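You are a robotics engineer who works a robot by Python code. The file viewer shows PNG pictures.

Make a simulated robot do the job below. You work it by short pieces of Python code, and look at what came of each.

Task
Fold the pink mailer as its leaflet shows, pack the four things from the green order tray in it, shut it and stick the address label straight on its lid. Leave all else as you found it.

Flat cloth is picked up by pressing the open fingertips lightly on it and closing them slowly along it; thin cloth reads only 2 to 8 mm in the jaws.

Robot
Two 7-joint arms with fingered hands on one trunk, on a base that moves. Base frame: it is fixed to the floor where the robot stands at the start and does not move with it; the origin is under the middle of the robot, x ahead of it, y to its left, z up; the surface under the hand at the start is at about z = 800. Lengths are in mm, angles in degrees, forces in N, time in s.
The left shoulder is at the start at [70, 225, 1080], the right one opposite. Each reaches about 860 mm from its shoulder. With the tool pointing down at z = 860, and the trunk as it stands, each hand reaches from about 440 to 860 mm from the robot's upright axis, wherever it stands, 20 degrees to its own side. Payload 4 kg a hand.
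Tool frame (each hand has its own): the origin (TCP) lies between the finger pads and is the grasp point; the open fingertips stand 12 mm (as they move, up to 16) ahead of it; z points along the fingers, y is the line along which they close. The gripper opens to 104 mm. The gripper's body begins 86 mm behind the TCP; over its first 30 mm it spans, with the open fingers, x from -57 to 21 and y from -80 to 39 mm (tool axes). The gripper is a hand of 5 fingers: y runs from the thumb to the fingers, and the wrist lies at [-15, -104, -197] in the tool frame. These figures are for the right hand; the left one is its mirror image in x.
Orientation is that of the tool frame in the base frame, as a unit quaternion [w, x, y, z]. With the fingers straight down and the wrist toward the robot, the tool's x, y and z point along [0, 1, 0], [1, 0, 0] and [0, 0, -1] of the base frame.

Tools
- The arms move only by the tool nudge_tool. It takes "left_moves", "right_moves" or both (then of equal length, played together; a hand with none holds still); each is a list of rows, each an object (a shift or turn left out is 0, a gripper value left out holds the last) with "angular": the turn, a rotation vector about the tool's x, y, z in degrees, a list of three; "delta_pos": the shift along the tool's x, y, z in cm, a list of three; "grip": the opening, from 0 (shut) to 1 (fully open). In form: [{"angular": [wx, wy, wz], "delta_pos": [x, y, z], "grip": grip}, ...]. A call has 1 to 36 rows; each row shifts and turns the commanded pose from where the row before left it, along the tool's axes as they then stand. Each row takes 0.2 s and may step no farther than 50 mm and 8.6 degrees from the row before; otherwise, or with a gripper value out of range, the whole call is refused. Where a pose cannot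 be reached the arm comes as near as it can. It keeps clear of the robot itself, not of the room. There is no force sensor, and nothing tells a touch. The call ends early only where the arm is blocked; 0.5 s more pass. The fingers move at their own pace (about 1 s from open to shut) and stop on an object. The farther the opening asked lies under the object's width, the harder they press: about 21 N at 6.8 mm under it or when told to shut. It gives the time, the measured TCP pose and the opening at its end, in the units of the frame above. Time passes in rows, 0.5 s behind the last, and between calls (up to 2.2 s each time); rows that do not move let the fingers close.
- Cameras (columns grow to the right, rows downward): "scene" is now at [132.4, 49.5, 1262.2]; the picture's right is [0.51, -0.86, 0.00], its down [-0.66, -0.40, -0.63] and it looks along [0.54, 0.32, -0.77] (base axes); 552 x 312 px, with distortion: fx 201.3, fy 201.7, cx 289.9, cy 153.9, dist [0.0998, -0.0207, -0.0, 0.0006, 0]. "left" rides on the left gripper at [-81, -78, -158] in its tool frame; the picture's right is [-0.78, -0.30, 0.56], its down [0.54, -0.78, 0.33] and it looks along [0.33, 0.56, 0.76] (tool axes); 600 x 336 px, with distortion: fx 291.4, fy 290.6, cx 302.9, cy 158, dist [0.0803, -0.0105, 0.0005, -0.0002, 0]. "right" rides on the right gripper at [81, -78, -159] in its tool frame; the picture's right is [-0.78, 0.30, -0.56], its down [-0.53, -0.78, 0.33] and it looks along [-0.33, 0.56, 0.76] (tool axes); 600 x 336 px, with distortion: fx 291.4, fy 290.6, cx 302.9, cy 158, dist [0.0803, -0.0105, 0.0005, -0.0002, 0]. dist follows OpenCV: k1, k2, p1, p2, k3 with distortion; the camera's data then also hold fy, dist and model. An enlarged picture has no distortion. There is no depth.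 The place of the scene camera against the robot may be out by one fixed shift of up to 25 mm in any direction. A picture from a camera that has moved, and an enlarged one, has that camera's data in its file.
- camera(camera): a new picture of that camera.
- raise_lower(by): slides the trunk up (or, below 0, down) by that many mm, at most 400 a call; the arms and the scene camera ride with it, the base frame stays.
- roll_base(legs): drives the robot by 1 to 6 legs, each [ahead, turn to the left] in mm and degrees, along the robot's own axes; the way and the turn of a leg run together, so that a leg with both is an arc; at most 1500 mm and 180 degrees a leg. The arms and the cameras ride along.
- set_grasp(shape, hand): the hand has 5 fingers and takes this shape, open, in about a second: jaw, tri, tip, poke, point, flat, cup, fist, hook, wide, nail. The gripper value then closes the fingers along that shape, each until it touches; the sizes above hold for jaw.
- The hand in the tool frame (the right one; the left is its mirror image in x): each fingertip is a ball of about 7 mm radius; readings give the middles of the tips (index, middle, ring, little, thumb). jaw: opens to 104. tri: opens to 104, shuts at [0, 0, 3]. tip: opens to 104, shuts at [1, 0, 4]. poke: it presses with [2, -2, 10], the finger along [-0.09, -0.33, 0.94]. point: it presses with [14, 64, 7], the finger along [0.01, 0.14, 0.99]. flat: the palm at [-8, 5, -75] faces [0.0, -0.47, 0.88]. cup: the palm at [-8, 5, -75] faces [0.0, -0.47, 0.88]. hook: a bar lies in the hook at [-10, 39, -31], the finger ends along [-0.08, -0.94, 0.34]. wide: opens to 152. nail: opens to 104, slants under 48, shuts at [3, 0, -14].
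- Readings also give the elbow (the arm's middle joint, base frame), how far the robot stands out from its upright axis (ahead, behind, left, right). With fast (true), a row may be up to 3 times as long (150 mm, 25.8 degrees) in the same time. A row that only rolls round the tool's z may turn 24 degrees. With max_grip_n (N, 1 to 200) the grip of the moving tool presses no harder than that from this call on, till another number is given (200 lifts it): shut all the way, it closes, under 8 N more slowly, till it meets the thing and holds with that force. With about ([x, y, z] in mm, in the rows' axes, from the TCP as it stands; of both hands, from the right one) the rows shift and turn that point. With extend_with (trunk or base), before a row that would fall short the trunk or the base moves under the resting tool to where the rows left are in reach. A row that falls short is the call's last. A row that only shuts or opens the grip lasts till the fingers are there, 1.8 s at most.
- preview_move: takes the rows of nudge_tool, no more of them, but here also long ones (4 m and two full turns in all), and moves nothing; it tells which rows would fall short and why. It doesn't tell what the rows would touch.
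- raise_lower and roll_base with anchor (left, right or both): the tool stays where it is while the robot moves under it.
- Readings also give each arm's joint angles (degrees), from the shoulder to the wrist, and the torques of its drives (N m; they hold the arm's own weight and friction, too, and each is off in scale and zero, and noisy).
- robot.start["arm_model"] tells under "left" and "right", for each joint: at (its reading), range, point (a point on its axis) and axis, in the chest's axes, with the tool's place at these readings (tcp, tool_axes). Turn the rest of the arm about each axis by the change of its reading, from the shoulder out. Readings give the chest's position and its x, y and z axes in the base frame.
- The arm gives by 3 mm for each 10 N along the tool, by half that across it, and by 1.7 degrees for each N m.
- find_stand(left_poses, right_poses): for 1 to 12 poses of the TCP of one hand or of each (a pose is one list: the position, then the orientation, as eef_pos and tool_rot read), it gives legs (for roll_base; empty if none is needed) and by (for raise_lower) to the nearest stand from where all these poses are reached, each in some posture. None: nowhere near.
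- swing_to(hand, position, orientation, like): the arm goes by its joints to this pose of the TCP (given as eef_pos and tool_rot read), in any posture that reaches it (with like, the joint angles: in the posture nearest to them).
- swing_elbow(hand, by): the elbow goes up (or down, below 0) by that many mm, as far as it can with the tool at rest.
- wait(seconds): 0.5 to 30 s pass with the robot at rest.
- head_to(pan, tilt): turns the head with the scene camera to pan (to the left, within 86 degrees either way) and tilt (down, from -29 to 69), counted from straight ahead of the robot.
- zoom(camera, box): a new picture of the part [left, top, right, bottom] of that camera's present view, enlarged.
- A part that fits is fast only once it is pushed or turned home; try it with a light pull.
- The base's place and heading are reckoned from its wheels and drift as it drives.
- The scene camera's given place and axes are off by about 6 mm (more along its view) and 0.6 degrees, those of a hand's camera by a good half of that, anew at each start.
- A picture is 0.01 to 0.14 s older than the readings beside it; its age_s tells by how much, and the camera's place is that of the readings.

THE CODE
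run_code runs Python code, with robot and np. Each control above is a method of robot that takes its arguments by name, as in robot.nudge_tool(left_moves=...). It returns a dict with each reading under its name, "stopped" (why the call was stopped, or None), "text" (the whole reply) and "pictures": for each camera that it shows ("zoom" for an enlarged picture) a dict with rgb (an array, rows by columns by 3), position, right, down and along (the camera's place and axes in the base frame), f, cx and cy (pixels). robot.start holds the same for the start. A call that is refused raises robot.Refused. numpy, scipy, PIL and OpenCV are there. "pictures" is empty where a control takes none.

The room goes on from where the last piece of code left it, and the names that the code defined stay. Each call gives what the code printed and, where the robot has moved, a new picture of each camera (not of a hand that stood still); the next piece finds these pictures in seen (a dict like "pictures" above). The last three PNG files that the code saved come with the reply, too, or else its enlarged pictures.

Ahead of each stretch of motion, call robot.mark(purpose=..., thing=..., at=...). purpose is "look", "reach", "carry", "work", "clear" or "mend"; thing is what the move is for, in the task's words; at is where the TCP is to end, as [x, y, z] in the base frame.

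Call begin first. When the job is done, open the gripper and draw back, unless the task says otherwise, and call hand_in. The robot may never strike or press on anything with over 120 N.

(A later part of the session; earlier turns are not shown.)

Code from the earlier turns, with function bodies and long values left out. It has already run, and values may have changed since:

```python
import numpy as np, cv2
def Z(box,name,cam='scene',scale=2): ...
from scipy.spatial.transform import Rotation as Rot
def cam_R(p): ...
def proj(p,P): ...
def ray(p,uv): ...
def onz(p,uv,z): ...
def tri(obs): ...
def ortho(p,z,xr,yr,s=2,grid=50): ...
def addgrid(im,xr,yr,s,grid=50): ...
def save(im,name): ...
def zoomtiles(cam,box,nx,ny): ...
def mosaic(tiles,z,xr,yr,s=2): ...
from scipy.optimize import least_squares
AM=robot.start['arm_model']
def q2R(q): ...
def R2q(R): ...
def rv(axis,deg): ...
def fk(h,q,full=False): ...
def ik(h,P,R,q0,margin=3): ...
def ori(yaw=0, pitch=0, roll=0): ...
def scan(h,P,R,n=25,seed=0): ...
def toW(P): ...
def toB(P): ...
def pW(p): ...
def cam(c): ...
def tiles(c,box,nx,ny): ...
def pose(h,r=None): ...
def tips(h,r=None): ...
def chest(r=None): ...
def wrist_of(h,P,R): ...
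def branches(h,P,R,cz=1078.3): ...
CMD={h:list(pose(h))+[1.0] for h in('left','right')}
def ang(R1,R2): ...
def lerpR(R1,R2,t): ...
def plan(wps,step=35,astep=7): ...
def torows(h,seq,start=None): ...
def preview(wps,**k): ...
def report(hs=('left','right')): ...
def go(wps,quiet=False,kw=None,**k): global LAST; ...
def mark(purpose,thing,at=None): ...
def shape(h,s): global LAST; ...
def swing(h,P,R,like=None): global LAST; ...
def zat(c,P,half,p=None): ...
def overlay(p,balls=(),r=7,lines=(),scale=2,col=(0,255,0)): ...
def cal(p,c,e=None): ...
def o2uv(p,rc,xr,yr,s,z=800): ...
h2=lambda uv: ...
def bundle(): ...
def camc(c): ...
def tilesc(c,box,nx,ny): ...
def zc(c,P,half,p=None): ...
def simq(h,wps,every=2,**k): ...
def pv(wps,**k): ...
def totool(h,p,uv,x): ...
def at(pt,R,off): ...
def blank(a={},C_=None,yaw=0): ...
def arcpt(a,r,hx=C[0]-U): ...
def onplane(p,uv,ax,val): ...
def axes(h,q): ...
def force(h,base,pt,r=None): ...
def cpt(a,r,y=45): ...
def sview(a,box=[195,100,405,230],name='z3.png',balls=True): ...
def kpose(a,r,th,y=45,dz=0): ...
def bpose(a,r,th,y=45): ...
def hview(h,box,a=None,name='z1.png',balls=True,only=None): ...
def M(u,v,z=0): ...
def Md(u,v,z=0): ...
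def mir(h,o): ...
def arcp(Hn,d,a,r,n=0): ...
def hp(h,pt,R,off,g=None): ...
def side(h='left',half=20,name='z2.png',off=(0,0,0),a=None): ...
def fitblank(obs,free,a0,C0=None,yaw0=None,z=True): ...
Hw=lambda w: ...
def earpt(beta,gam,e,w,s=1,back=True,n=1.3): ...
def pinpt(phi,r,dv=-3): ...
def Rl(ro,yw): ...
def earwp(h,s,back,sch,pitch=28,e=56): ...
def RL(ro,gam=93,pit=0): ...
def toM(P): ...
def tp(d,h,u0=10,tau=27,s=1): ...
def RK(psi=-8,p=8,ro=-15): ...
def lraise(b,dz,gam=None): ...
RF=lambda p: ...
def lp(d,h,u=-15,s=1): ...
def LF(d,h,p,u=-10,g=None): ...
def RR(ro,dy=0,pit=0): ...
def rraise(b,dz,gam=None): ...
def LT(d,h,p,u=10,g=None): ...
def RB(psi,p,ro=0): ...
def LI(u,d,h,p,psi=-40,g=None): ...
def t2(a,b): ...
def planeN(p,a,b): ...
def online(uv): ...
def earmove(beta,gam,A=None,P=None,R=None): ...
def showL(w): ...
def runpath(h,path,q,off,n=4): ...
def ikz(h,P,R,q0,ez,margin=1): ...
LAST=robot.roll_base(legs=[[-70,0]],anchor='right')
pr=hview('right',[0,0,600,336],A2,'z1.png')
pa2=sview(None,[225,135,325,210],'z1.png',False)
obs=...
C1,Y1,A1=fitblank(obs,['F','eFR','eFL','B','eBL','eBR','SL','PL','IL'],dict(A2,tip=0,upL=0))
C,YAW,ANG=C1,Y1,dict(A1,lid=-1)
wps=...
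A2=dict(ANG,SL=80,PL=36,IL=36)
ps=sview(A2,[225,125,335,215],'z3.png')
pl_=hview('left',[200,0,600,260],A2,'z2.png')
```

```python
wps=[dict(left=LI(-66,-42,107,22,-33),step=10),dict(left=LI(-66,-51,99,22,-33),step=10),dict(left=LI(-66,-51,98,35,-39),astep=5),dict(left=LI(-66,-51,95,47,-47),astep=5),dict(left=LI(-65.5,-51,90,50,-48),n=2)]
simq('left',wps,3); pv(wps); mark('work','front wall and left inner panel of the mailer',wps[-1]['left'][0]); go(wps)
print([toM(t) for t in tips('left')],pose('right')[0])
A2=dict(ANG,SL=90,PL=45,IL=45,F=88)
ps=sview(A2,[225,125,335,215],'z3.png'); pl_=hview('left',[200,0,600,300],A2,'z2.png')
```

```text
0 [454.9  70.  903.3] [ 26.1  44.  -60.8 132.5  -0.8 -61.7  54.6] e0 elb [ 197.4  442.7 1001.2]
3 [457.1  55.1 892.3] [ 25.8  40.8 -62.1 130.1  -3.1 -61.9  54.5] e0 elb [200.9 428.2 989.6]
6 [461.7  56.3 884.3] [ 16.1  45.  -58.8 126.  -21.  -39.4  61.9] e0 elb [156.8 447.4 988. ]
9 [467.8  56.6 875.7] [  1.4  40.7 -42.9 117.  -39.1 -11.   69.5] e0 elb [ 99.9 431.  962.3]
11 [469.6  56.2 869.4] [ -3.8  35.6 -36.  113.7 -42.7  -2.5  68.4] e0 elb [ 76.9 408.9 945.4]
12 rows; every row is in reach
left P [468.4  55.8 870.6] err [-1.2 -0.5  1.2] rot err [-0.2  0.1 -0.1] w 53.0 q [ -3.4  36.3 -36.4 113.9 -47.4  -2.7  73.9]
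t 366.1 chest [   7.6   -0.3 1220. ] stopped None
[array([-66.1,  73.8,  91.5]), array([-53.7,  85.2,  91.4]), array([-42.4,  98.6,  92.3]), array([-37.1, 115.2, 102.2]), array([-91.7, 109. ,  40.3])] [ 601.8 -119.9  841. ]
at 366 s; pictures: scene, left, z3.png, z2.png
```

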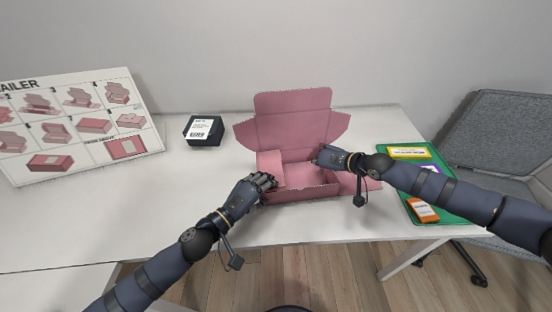

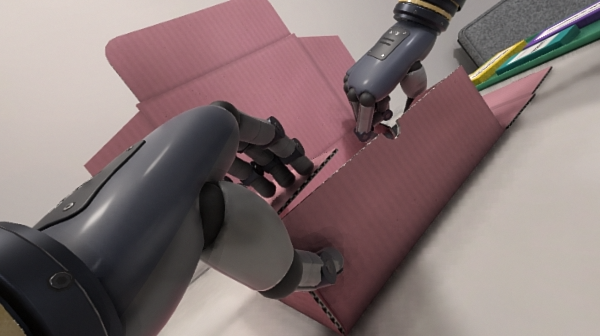

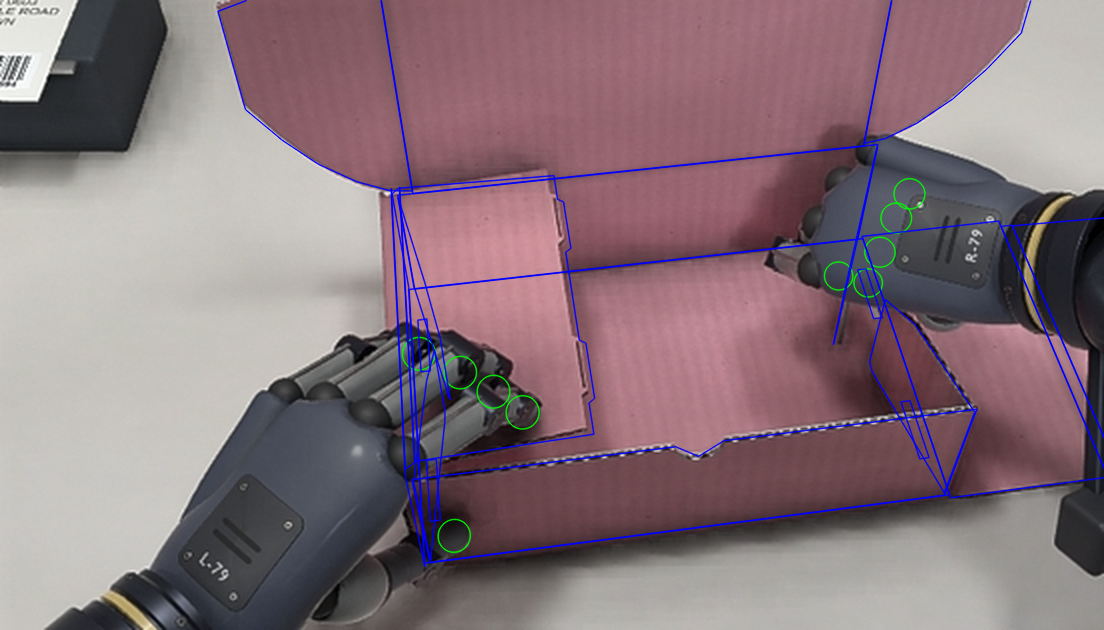

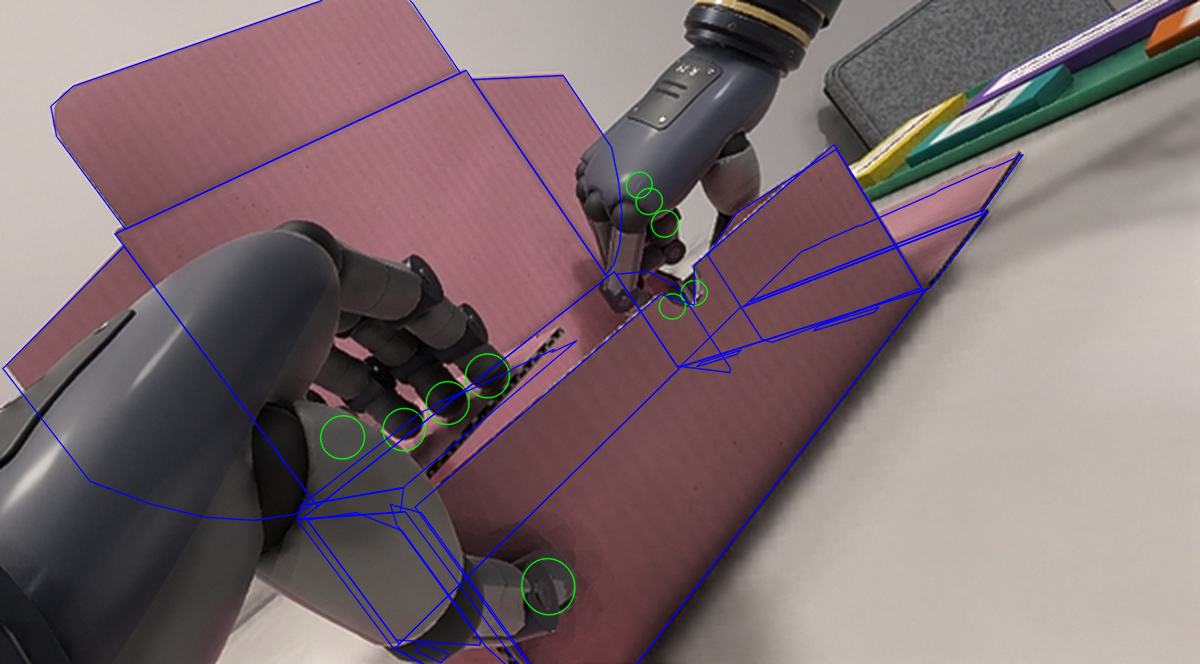

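```python
wps=[dict(left=LI(-65,-54,80,47,-51),n=3),dict(left=LI(-64.5,-56,68,43,-55),n=4)]
for w in wps: print(showL(w['left']))
simq('left',wps,2); pv(wps); mark('work','left inner panel of the mailer',wps[-1]['left'][0]); go(wps)
print([toM(t) for t in tips('left')],pose('right')[0])
A2=dict(ANG,SL=90,PL=61,IL=61,F=89)
ps=sview(A2,[225,125,335,215],'z3.png'); pl_=hview('left',[200,0,600,336],A2,'z2.png'); pr=hview('right',[150,0,450,170],A2,'z1.png')
```

```text
ix [-65.  72.  80.] ring [-39.  95.  81.] th [-89. 111.  33.] wr [-200.  271.  117.]
ix [-64.  70.  68.] ring [-37.  91.  69.] th [-87. 113.  24.] wr [-183.  276.  121.]
0 [469.9  55.8 866.5] [ -1.3  37.8 -38.4 113.3 -46.4  -3.2  74.4] e0 elb [ 87.  417.  951.6]
2 [470.7  54.8 860.7] [  2.9  40.8 -43.  112.6 -44.1  -4.1  75.4] e0 elb [105.5 429.8 962.6]
4 [471.4  54.9 855.6] [  7.5  43.5 -47.7 111.9 -41.7  -4.7  76.3] e0 elb [123.5 441.1 974.7]
6 [472.   54.9 850.5] [ 12.4  45.8 -52.7 111.1 -39.3  -4.9  77.1] e0 elb [141.1 450.1 987.1]
7 rows; every row is in reach
left P [468.7  53.5 853.2] err [-3.3 -1.5  2.7] rot err [-0.3 -0.2  0.2] w 51.9 q [ 11.8  45.8 -52.4 111.7 -39.   -5.2  76.7]
t 368.0 chest [   7.3   -0.3 1220.1] stopped None
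[array([-67.8,  68.5,  70.2]), array([-53.7,  78. ,  70.9]), array([-40.9,  90.2,  74.5]), array([-32.9, 104.7,  83.1]), array([-91.8, 110.8,  25.3])] [ 601.9 -119.9  841.2]
at 368 s; pictures: scene, left, z3.png, z2.png, z1.png
```

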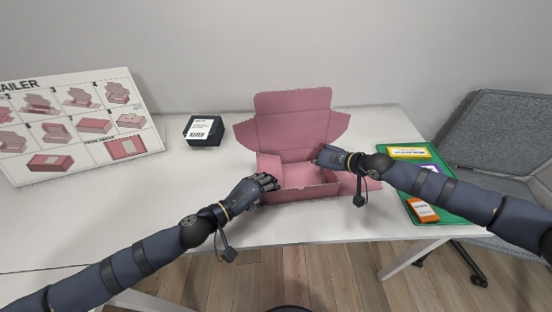

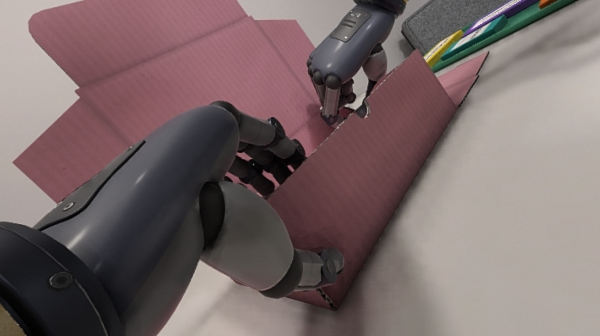

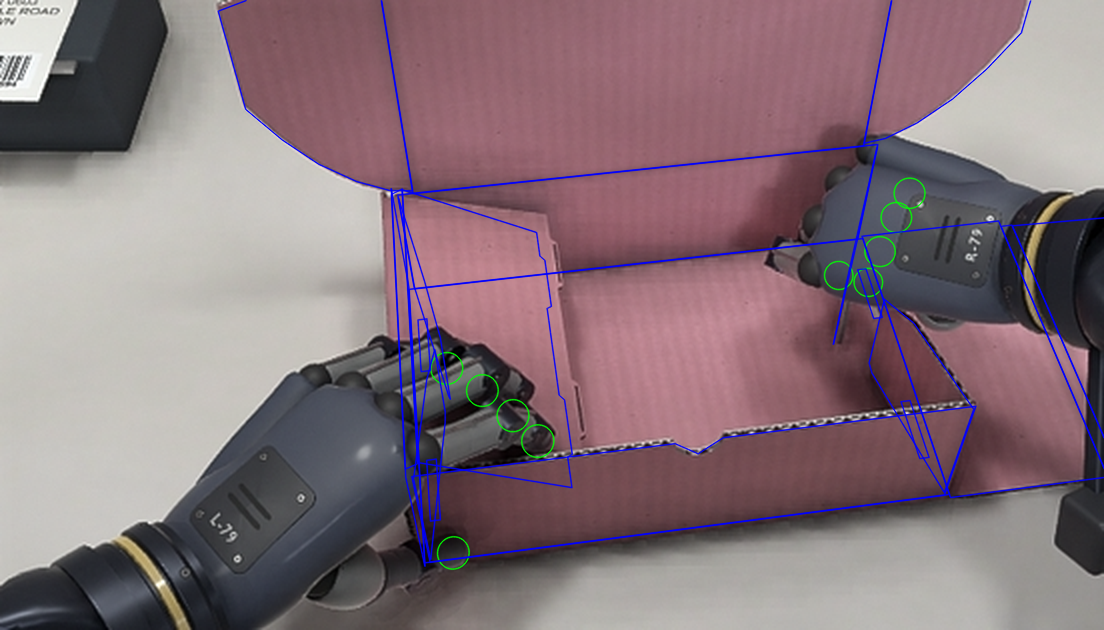

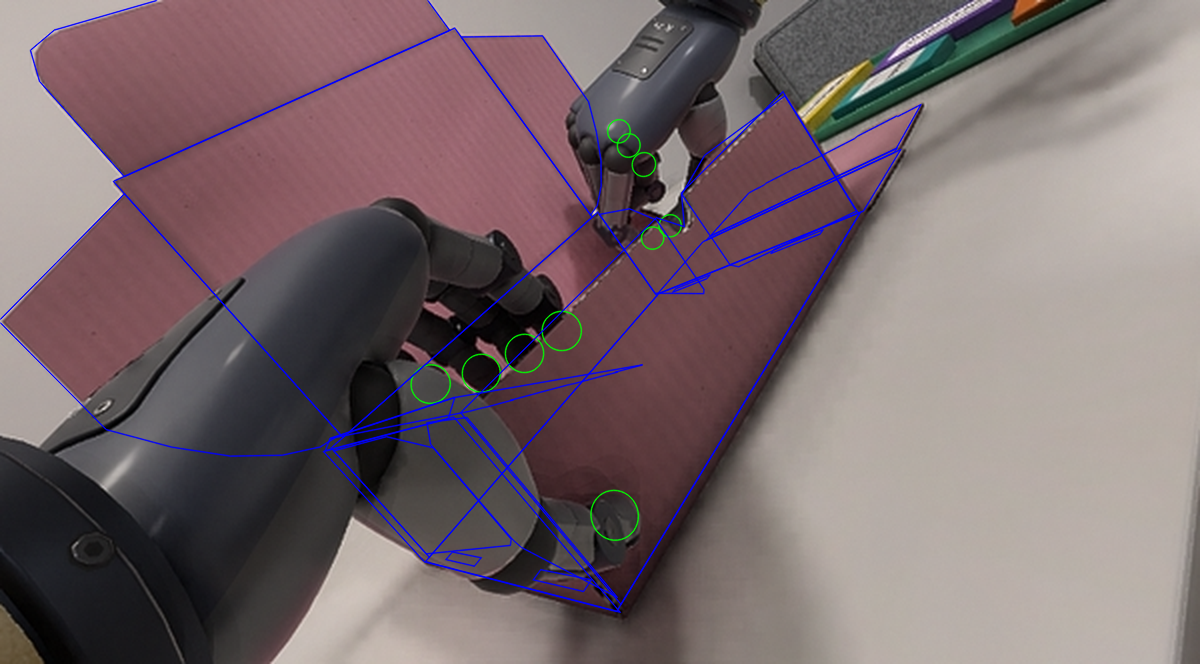

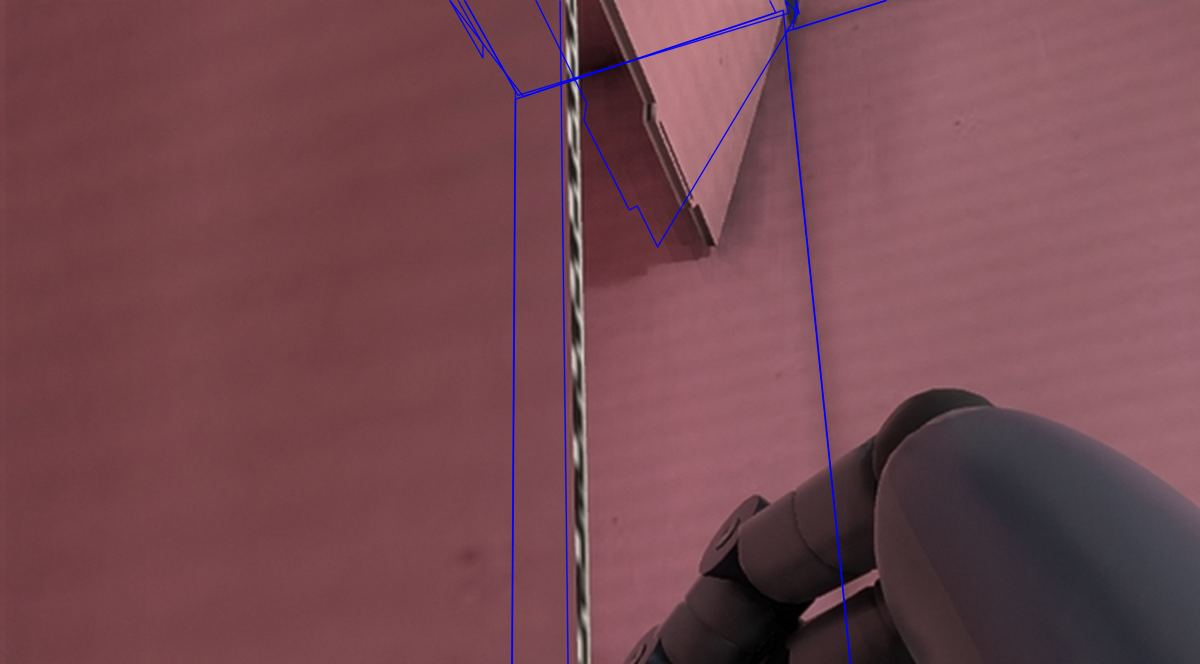

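```python
def LIg(u,d,h,p,psi,g): 
    R=RB(psi,p); return (lp(d,h,u)-R@np.array([-6.3,7+52*g,3.5]),R,g)
def thumbM(w): return toM(w[0]+w[1]@np.array([0,-7-52*w[2],2.4]))
T_=[LIg(-64.5,-56,61,37,-57,.5),LIg(-66,-55,59,24,-58,.54),LIg(-66,-54.5,56,10,-66,.58),LIg(-64,-54.5,50,6,-90,.58),LIg(-58,-58,45,4,-90,.58)]
for w in T_: print(thumbM(w))
wps=[dict(left=T_[0],n=3),dict(left=T_[1],n=3),dict(left=T_[2],n=4),dict(left=T_[3],n=5),dict(left=T_[4],n=2)]
simq('left',wps,2); pv(wps)
```

```text
[-88.3 117.7  22.2]
[-94.9 128.6  31.5]
[-90.1 140.6  44.2]
[-57.7 145.   43.3]
[-51.7 141.7  40.9]
0 [471.9  55.6 849.1] [ 17.2  47.9 -58.  111.5 -35.9  -7.   76.8] e0 elb [ 156.6  458.  1000.1]
2 [471.6  56.8 846.3] [ 27.3  50.9 -68.7 112.2 -29.1 -10.5  75.9] e0 elb [ 185.8  468.7 1025.7]
4 [468.6  60.1 849. ] [ 47.1  53.1 -88.  115.5 -10.8 -18.7  69.1] e0 elb [ 234.7  476.4 1075.2]
6 [467.7  63.1 851.6] [  63.7   51.6 -102.3  116.3    6.1  -21.8   62. ] e0 elb [ 272.8  471.  1118.9]
8 [468.9  66.  854.1] [  79.1   47.4 -115.8  114.9   21.2  -20.4   56.1] e0 elb [ 307.8  455.3 1167.3]
10 [472.9  68.  854.7] [  92.3   40.8 -129.5  111.1   31.8  -11.9   51.7] e0 elb [ 337.5  428.2 1218. ]
12 [479.8  69.3 853.4] [ 101.4   31.9 -142.1  105.2   33.6    2.3   52.3] e0 elb [ 361.1  388.7 1261.4]
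14 [486.8  70.6 852. ] [ 103.5   26.7 -146.    98.8   15.    13.6   68.2] e0 elb [ 372.5  362.9 1274.3]
16 [493.2  68.  848.3] [ 103.4   24.7 -146.    97.     9.2   13.6   75.4] e0 elb [ 377.2  351.9 1274.9]
17 rows; every row is in reach
at 368 s; pictures: scene
```

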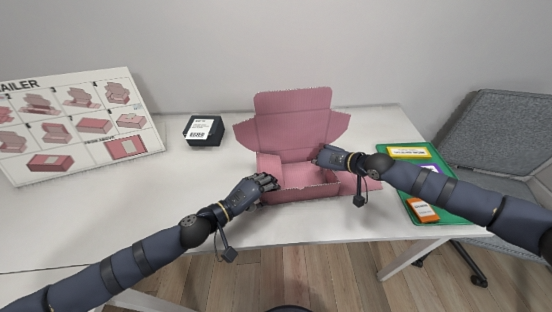

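```python
pl=plan(wps)['left']
def simfrom(pl,q,i0=0):
    Q=[]
    for P,R,g in pl[i0:]:
        q,e=ik('left',P-chest(),R,q,1); Q.append(np.r_[q,fk('left',q,True)[2][3][2]+chest()[2],e])
    return np.array(Q)
Q=simfrom(pl,np.array(LAST['left_joint angles']))
def elbow_shift(h,P,R,q,dz,n=6):
    z0=fk(h,q,True)[2][3][2]; rg=np.array(AM[h]['range'])
    for t in np.linspace(1/n,1,n):
        q0=q.copy()
        def f(x):
            p,r,J=fk(h,x,True); return np.r_[p-(P-chest()),Rot.from_matrix(r@R.T).as_rotvec()*200,(J[3][2]-z0-dz*t)*.3,(x-q0)*0.003]
        q=least_squares(f,np.clip(q0,rg[:,0]+1.1,rg[:,1]-1.1),bounds=(rg[:,0]+1,rg[:,1]-1)).x
    return q
for i,dz in ((-1,-30),(-1,-50),(2,-50),(5,-40),(5,-70),(9,-60),(9,-100)):
    P,R,_=pl[i] if i>=0 else CMD['left']; q=Q[i][:7] if i>=0 else np.array(LAST['left_joint angles'])
    q2=elbow_shift('left',P,R,q,dz); Q2=simfrom(pl,q2,i+1)
    print(i,dz,q2.round(),'->',Q2[-1].round(),'max step',np.abs(np.diff(np.r_[[np.r_[q2,0,0]],Q2][:,:7],axis=0)).max().round())
```

```text
-1 -30 [  3.  39. -39. 111.  60.  -8. -29.] -> [ 34.  30. -43.  97.  71. -71. -42. 985.   0.] max step 8.0
-1 -50 [ -2.  33. -30. 111.  71. -15. -46.] -> [ 30.  26. -36.  97.  67. -76. -44. 966.   0.] max step 7.0
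2 -50 [ 10.  43. -45. 112.  41. -13.  -5.] -> [  41.   36.  -55.   97.   78.  -62.  -40. 1019.    0.] max step 7.0
5 -40 [ 40.  52. -77. 117.  17. -23.  40.] -> [  71.   42.  -97.   97.   98.  -37.  -39. 1134.    0.] max step 15.0
5 -70 [ 30.  50. -64. 117.  28. -26.  23.] -> [  57.   41.  -77.   97.   88.  -49.  -38. 1080.    0.] max step 10.0
9 -60 [  69.   49. -101.  114.   46.  -27.   26.] -> [  76.   41. -103.   97.  102.  -33.  -40. 1152.    0.] max step 18.0
9 -100 [ 56.  49. -85. 114.  51. -34.  14.] -> [  64.   42.  -87.   97.   93.  -43.  -38. 1108.    0.] max step 12.0
at 368 s; pictures: none, as the robot has not moved
```

```python
mark('work','left inner panel of the mailer',T_[4][0]); go(wps[:3])
print([toM(t) for t in tips('left')],pose('right')[0],LAST['left_elbow'])
A2=dict(ANG,SL=88,PL=63,IL=63,F=84)
ps=sview(A2,[225,125,335,215],'z3.png'); pl_=hview('left',[200,0,600,336],A2,'z2.png'); pr=hview('right',[150,0,450,170],A2,'z1.png')
```

```text
left P [469.2  66.9 856.4] err [-0.2 -0.5  1. ] rot err [-0.3 -0.   0. ] w 59.4 q [  87.8   43.6 -124.4  114.    25.   -18.1   58. ]
t 370.6 chest [   7.5   -1.2 1220.3] stopped None
[array([-65.9,  71.6,  57. ]), array([-49.7,  77.5,  56.8]), array([-35.3,  83.6,  60.5]), array([-21.8,  92.1,  72. ]), array([-90.6, 140.6,  44.8])] [ 602.  -120.1  841.1] [81.1, 487.3, 1199.8]
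at 371 s; pictures: scene, left, z3.png, z2.png, z1.png
```

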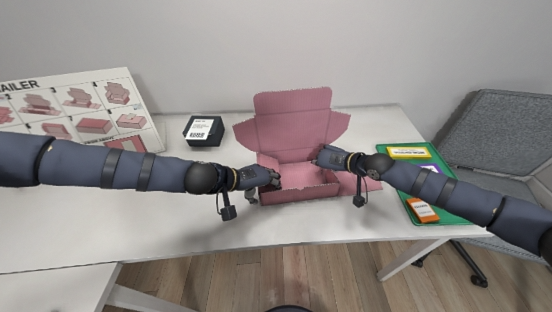

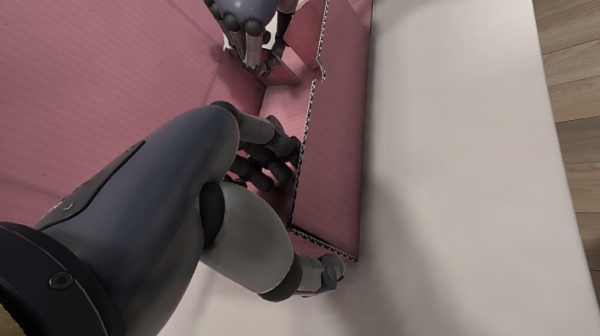

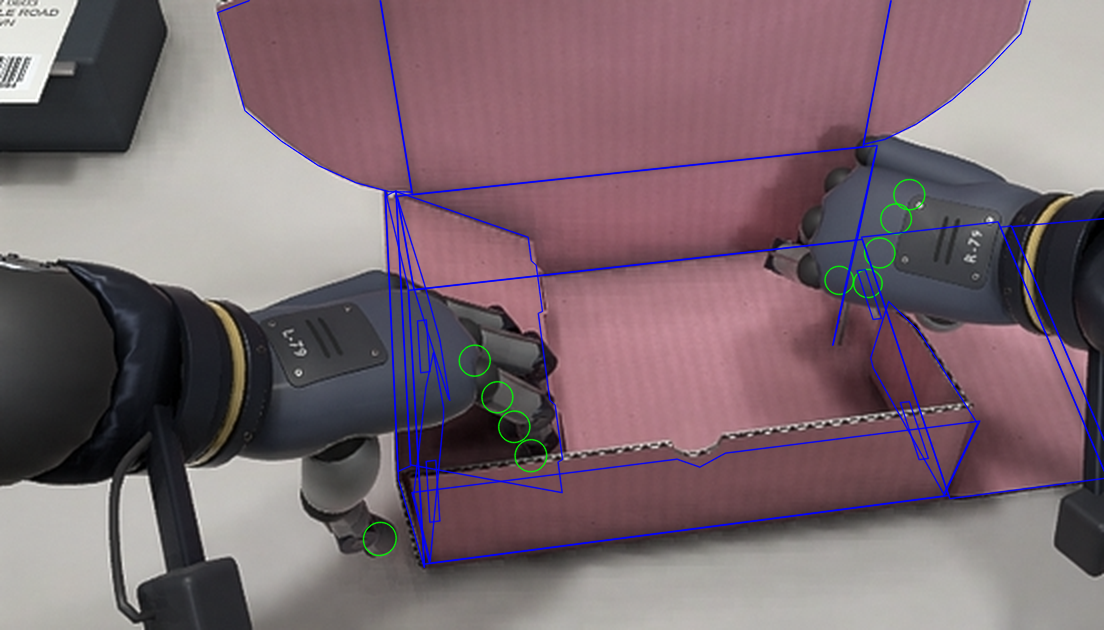

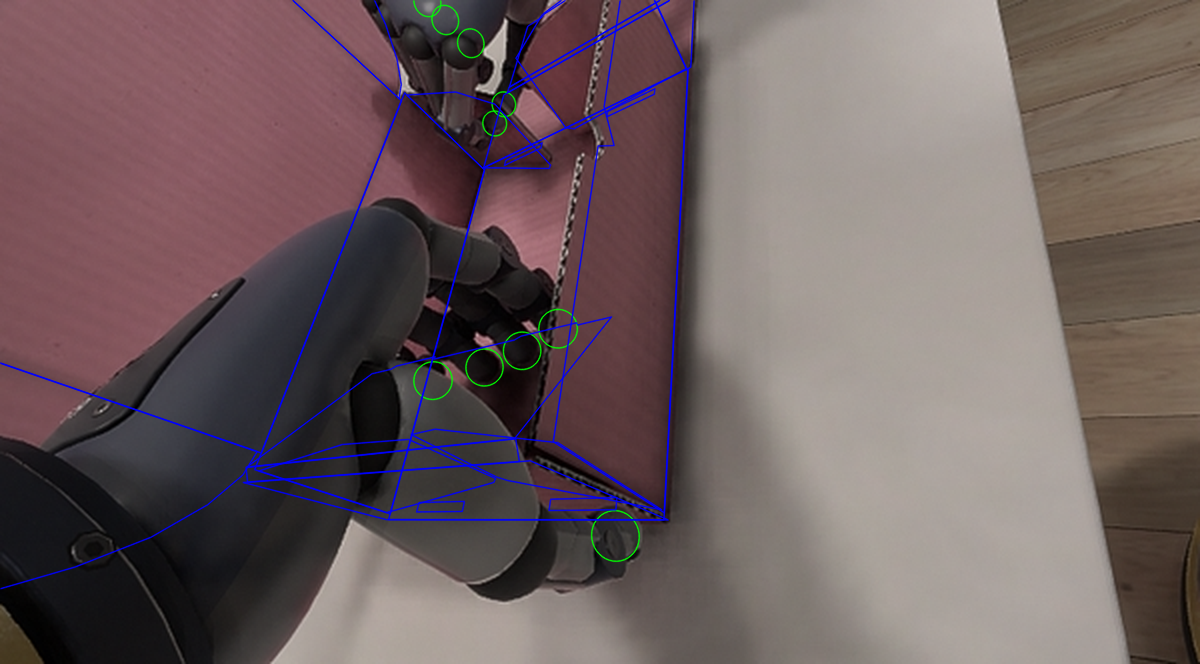

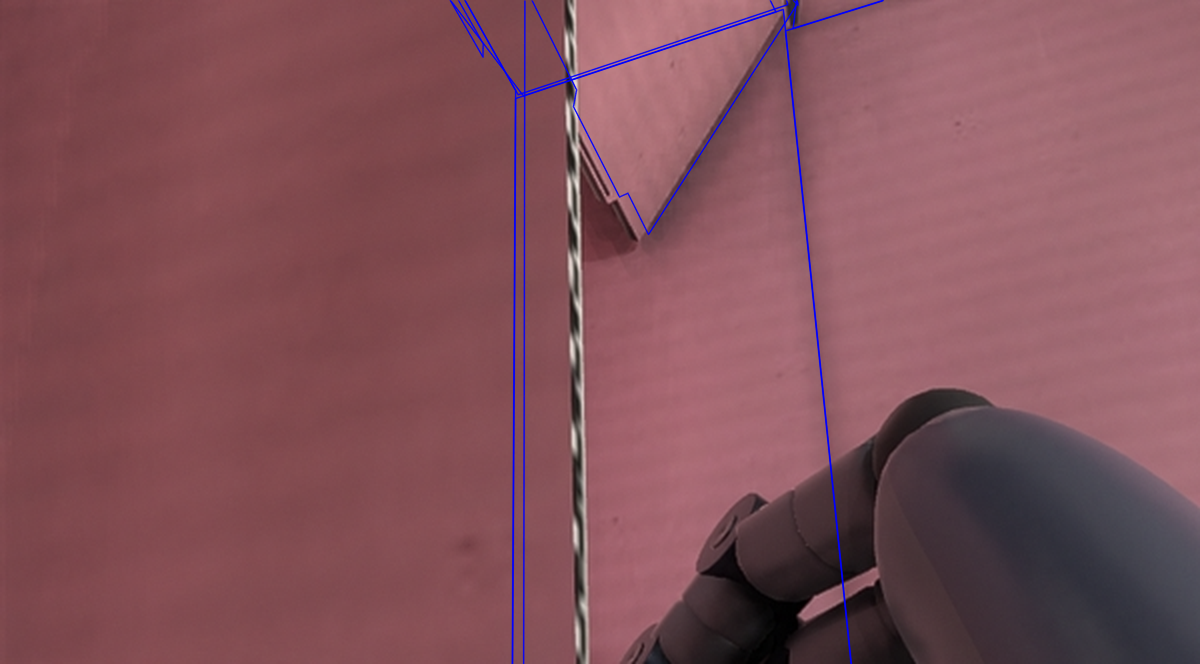

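```python
LAST=robot.swing_elbow(hand='left',by=-90); report(('left',))
wps=[dict(left=T_[3],n=5),dict(left=T_[4],n=2)]
simq('left',wps,2); pv(wps); go(wps)
print([toM(t) for t in tips('left')],pose('right')[0],LAST['left_elbow'])
A2=dict(ANG,SL=88,PL=64,IL=64,F=89.5)
ps=sview(A2,[225,125,335,215],'z3.png'); pl_=hview('left',[200,0,600,336],A2,'z2.png'); pr=hview('right',[150,0,450,170],A2,'z1.png')
```

```text
left P [469.6  66.6 856.2] err [ 0.2 -0.8  0.8] rot err [-0.3 -0.   0. ] w 59.4 q [ 61.4  49.5 -91.2 114.   49.3 -31.1  18.8]
t 372.1 chest [   8.4   -0.9 1220.1] stopped None
0 [472.9  68.  854.7] [ 65.5  48.8 -95.  111.3  59.9 -28.7   7.7] e0 elb [ 288.8  459.2 1122.5]
2 [479.8  69.3 853.4] [ 68.6  46.7 -96.3 105.4  82.8 -29.8 -18.8] e0 elb [ 301.7  450.4 1130.6]
4 [486.8  70.6 852. ] [ 67.7  44.  -92.6  99.1  97.6 -37.6 -39.8] e0 elb [ 310.5  438.5 1124. ]
6 [493.2  68.  848.3] [ 68.7  42.  -93.5  97.3  96.3 -38.9 -38. ] e0 elb [ 318.8  429.8 1125.3]
7 rows; every row is in reach
left P [493.4  68.9 849.4] err [0.1 0.9 1.1] rot err [-0.1 -0.3 -0.2] w 60.4 q [ 72.6  41.6 -98.5  97.3  99.5 -36.1 -39. ]
t 374.0 chest [   8.4   -0.6 1220. ] stopped None
[array([-57.9,  68. ,  46.3]), array([-40.4,  68. ,  46. ]), array([-24.9,  67.6,  49.9]), array([-8.6, 68.2, 61.4]), array([-51.3, 143.1,  41.8])] [ 602.2 -119.7  841. ] [79.7, 473.3, 1137.6]
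at 374 s; pictures: scene, left, z3.png, z2.png, z1.png
```

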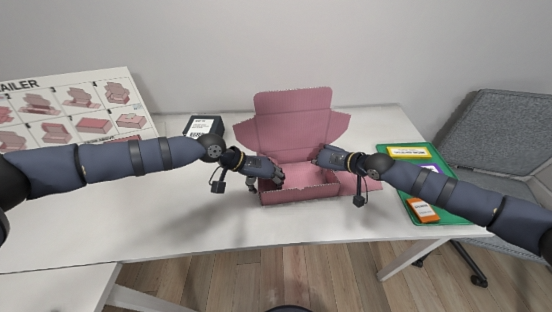

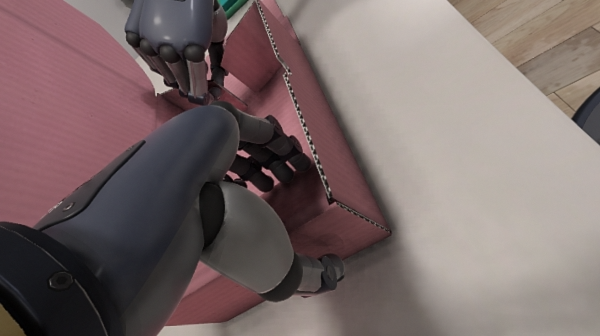

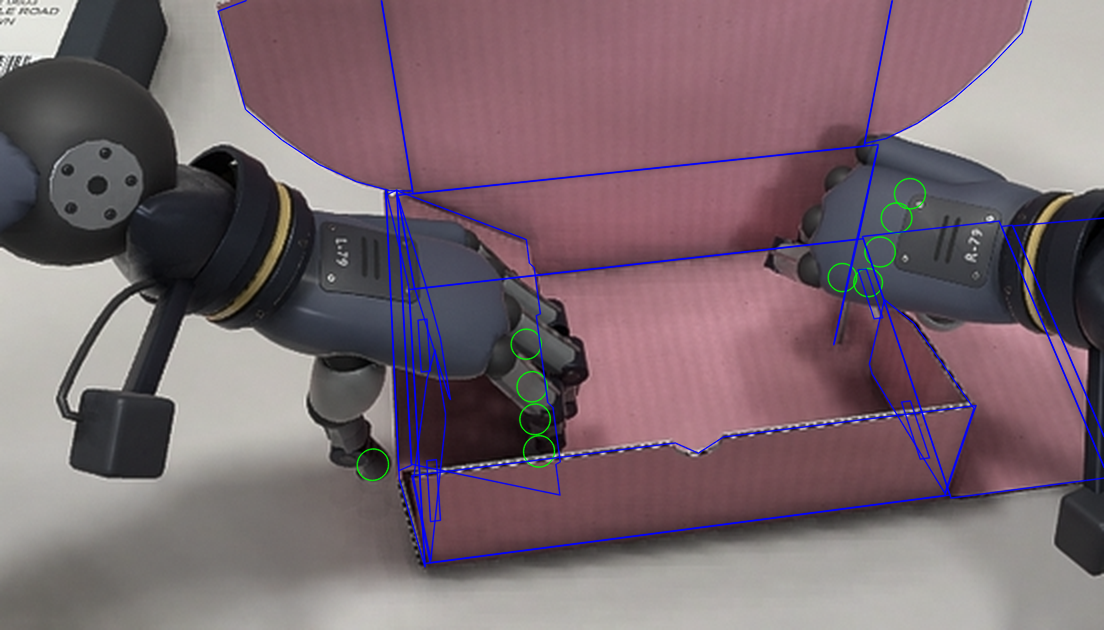

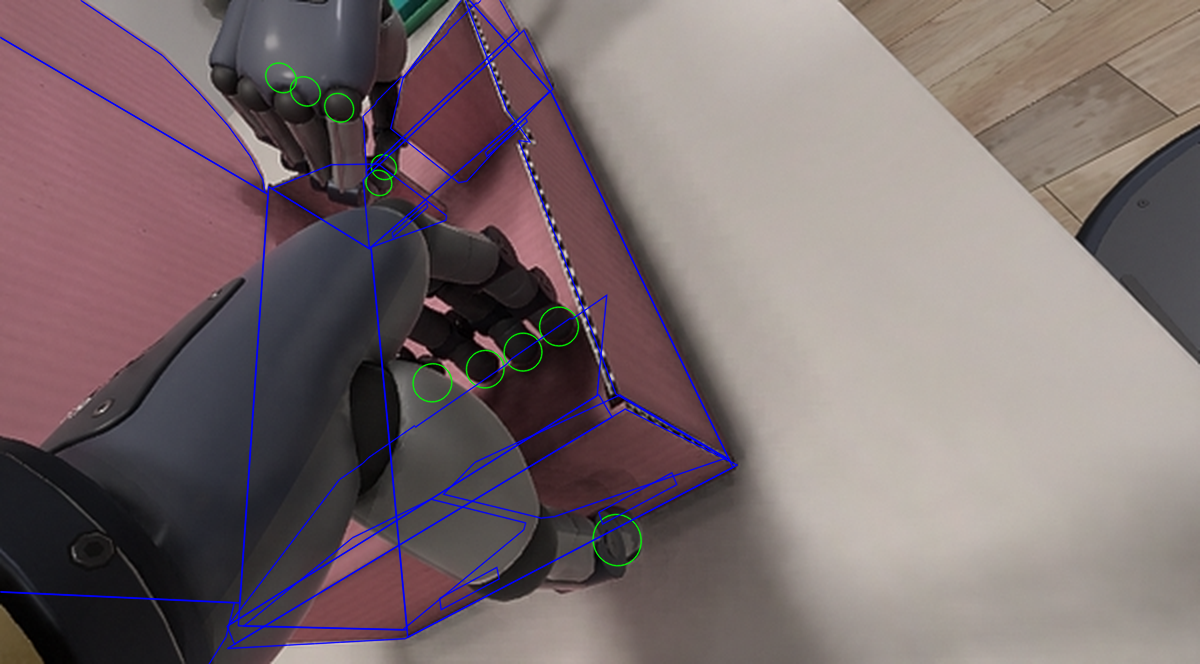

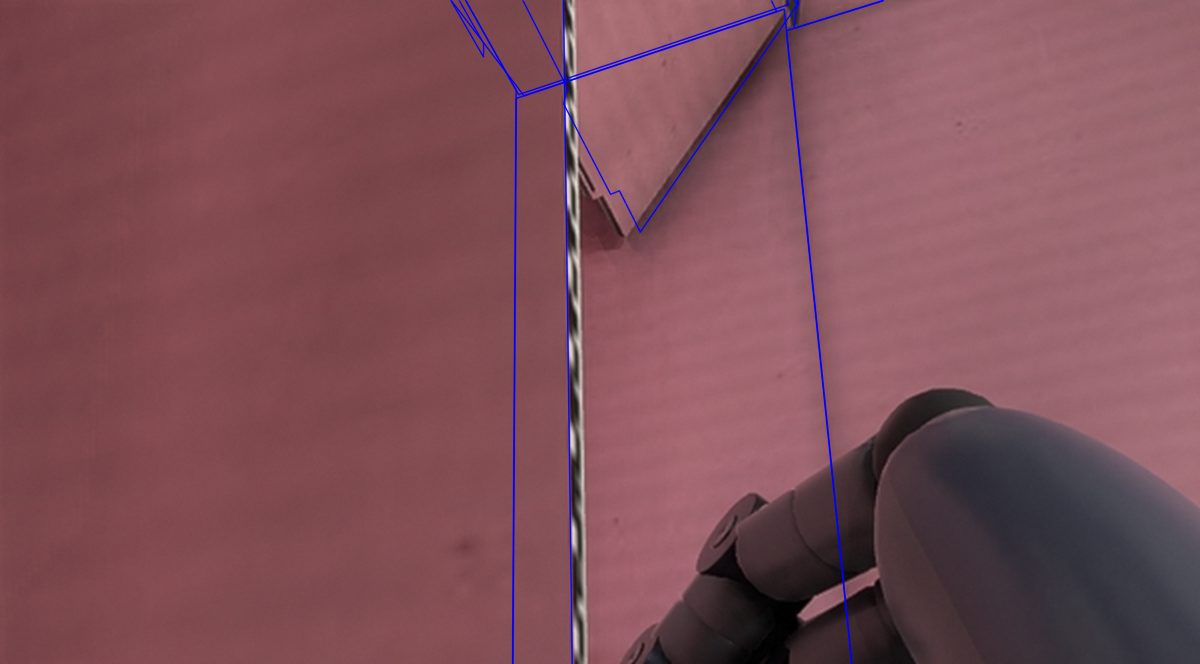

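```python
P,R,g=CMD['left']
wps=[dict(left=(P+Md(0,0,-3) if False else P+np.array([0,0,-3.]),R,.38),n=4)]
go(wps,kw=dict(max_grip_n=6))
print([toM(t) for t in tips('left')],pose('right')[0])
A2=dict(ANG,SL=89,PL=68,IL=68,F=89.5)
ps=sview(A2,[225,125,335,215],'z3.png'); pl_=hview('left',[200,0,600,336],A2,'z2.png')
```

```text
left P [494.   68.2 847.9] err [0.8 0.2 2.6] rot err [ 0.1 -0.2 -0.2] w 49.2 q [ 72.4  41.6 -98.7  97.3  99.  -35.8 -38.7]
t 375.6 chest [   8.9    0.3 1220.1] stopped None
[array([-56.8,  71.6,  44.5]), array([-40.5,  70.6,  45.2]), array([-23.8,  75.7,  47.7]), array([-7.9, 74.2, 59.5]), array([-50.9, 133.7,  40.1])] [ 601.3 -119.7  841.1]
at 376 s; pictures: scene, left, z3.png, z2.png
```

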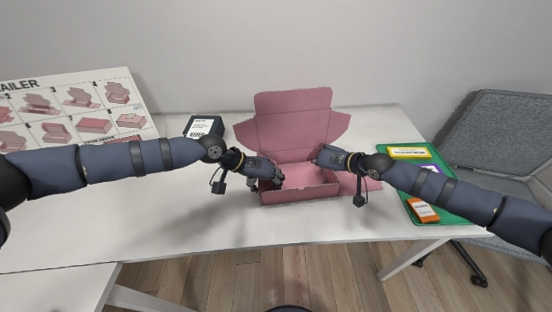

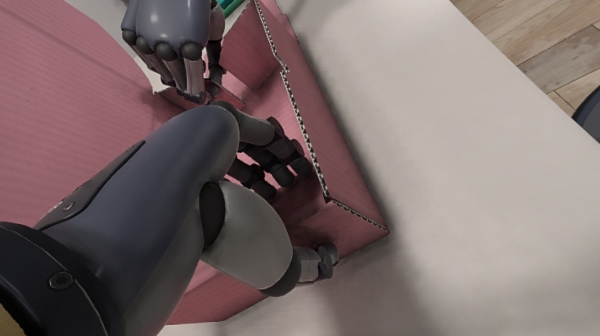

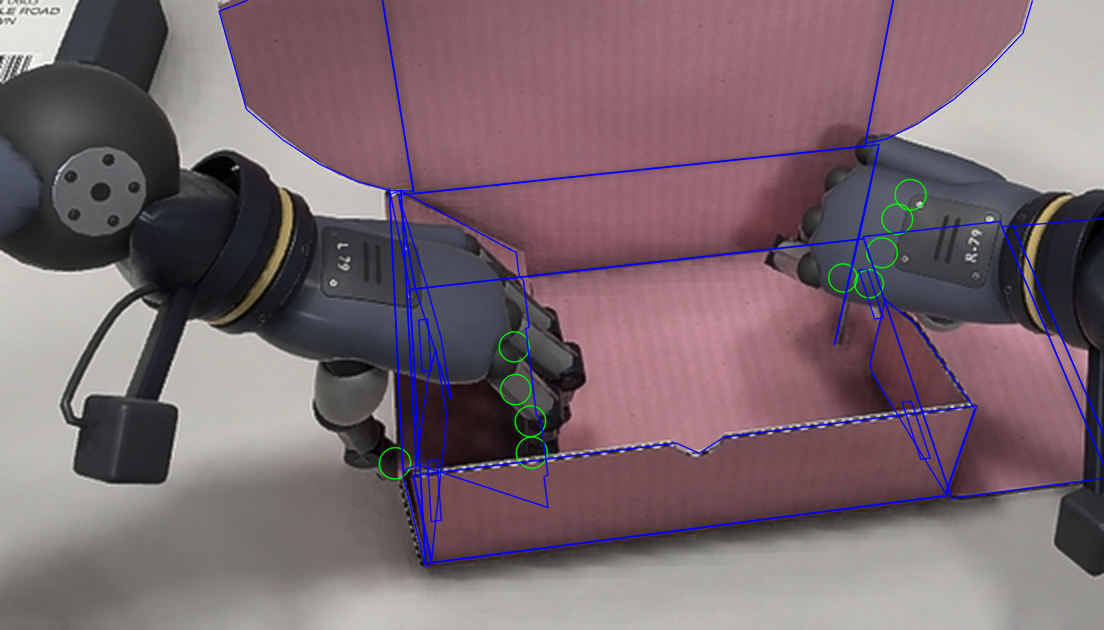

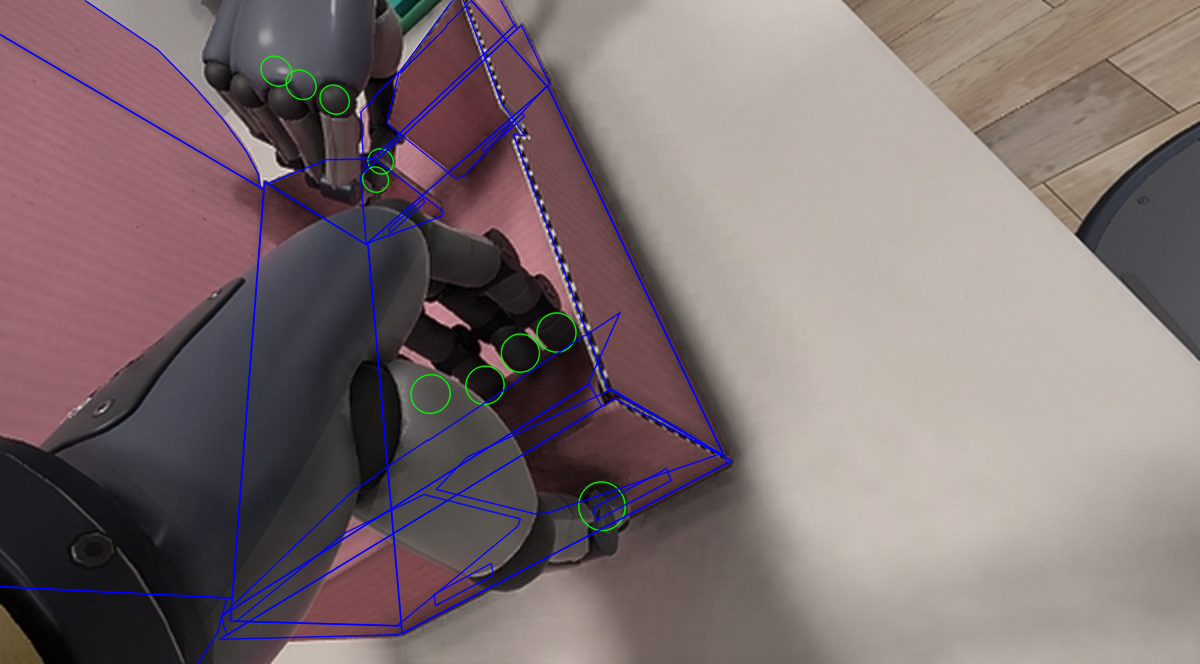

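```python
Pq,Rq,_=CMD['right']
go([dict(right=(Pq+np.array([0,0,3.]),Rq,None),n=1)],quiet=True)
P,R,g=CMD['left']; ev=rv([0,0,1],YAW)@np.array([0,1.,0]); ez=np.array([0,0,1.])
wps=[dict(left=(P+ev*7-ez*3,RB(-90,2),.22),n=4),dict(left=(P+ev*11-ez*5,RB(-90,0),.14),n=3)]
go(wps,kw=dict(max_grip_n=10))
print([toM(t) for t in tips('left')],pose('right')[0])
A2=dict(ANG,SL=89,PL=78,IL=78,F=89.5)
ps=sview(A2,[225,125,335,215],'z3.png'); pl_=hview('left',[200,0,600,336],A2,'z2.png'); pr=hview('right',[150,0,450,170],A2,'z1.png')
```

```text
left P [491.8  79.  843.1] err [0.1 0.1 2.8] rot err [0.  0.  0.1] w 30.0 q [  73.9   41.2 -100.4   97.3   96.1  -38.2  -35.2]
t 377.9 chest [   7.6    0.3 1220.3] stopped None
[array([-57.6,  94.8,  36.6]), array([-40.8,  91.9,  37.4]), array([-24.9,  93.2,  40.4]), array([-9. , 94. , 52.8]), array([-51.6, 132.3,  39.4])] [ 601.1 -119.8  841.4]
at 378 s; pictures: scene, left, z3.png, z2.png, z1.png
```

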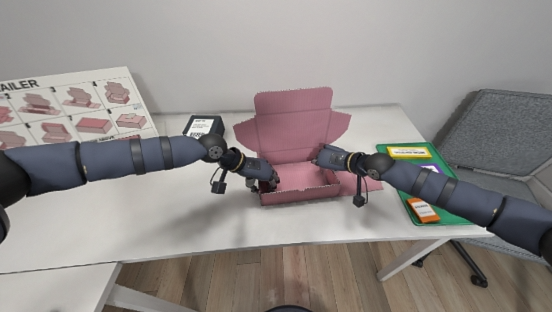

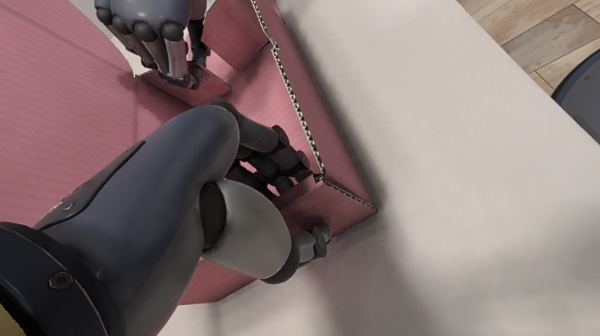

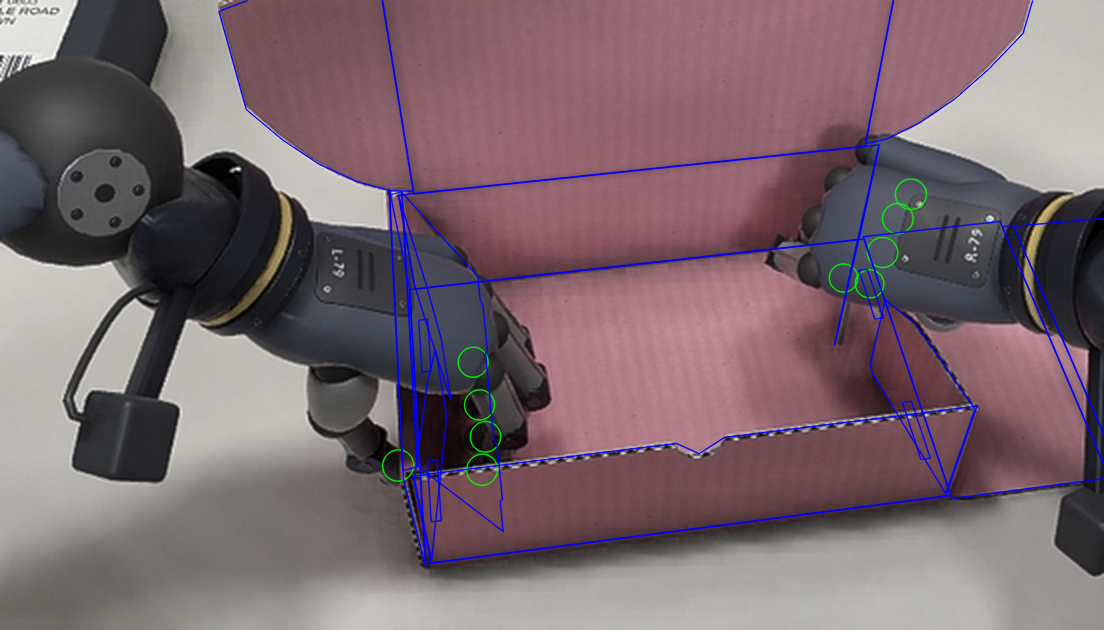

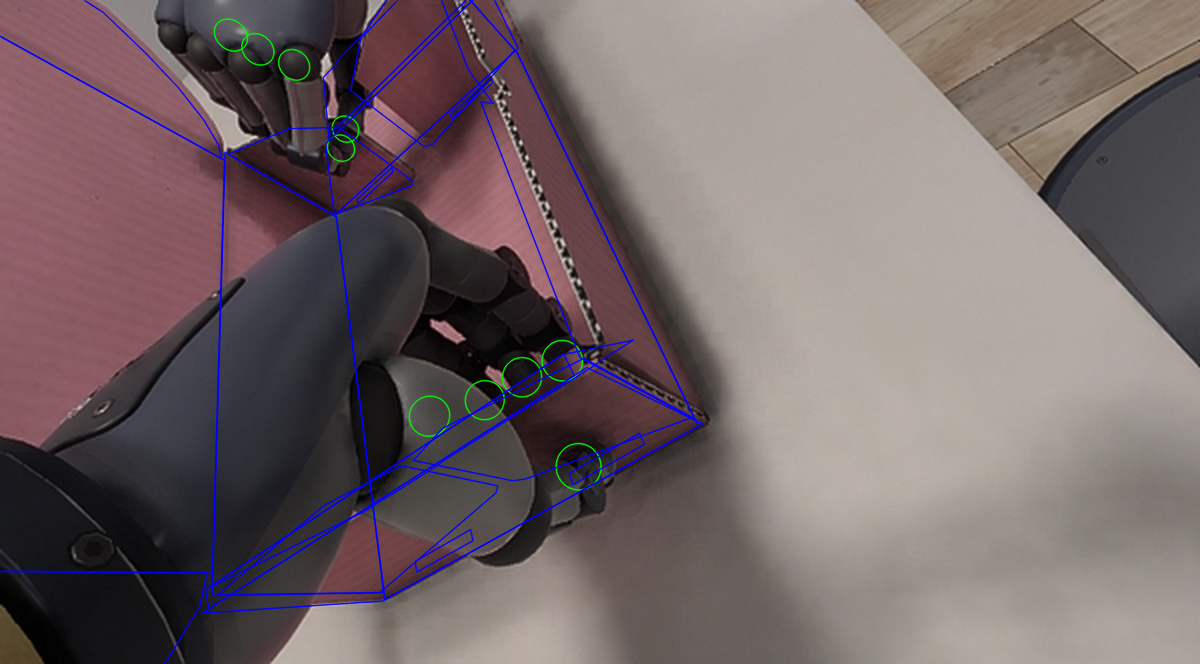

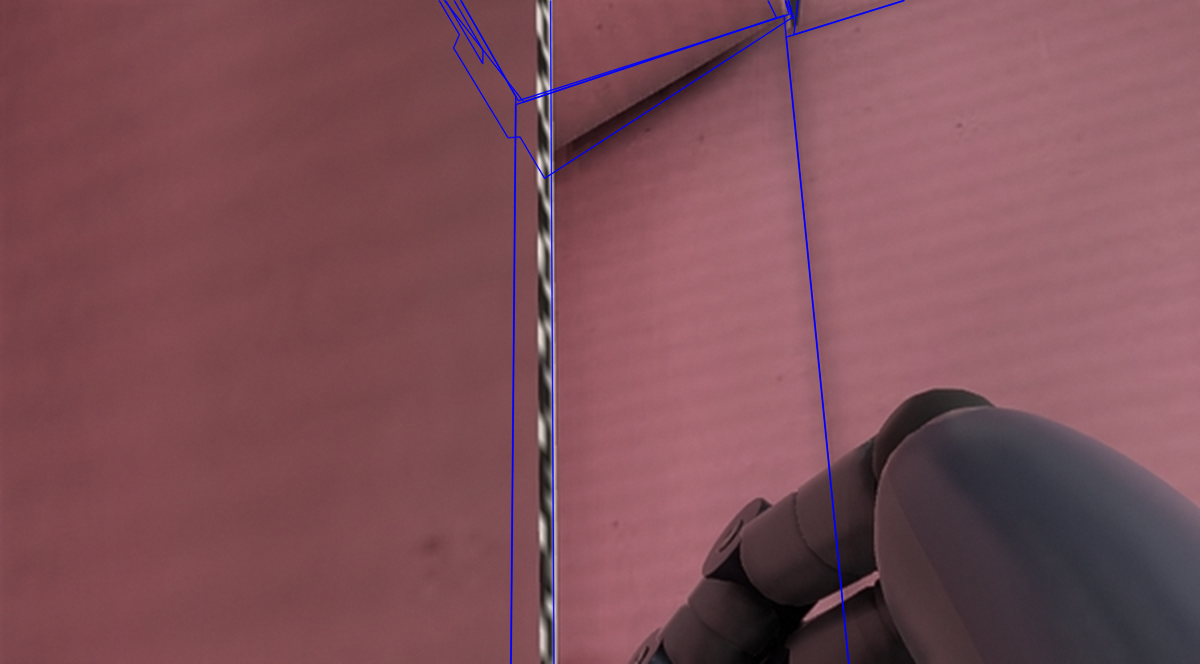

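```python
wps=[dict(left=(P+ev*16-ez*6,RB(-90,0),.05),n=3),dict(left=(P+ev*18-ez*7,RB(-90,0),0),n=3)]
go(wps,kw=dict(max_grip_n=200))
print([toM(t) for t in tips('left')],pose('right')[0])
A2=dict(ANG,SL=90,PL=90,IL=90,F=88)
ps=sview(None,[225,135,335,215],'z3.png',False); pl_=hview('left',[200,0,600,336],None,'z2.png'); pr=hview('right',[150,0,450,170],A2,'z1.png')
```

```text
left P [491.4  83.8 841.4] err [ 0.7 -2.1  3.1] rot err [-0.4 -0.1 -0.3] w 22.5 q [  73.5   42.1 -100.    97.5   96.8  -38.2  -36.6]
t 380.1 chest [   8.7   -0.8 1219.9] stopped None
[array([-57. , 100.8,  34.5]), array([-42. , 100.6,  35.5]), array([-23.6, 102. ,  38.5]), array([ -8.8, 103.9,  51.7]), array([-52.7, 132.6,  36.9])] [ 599.8 -120.2  840.2]
at 380 s; pictures: scene, left, z3.png, z2.png, z1.png
```

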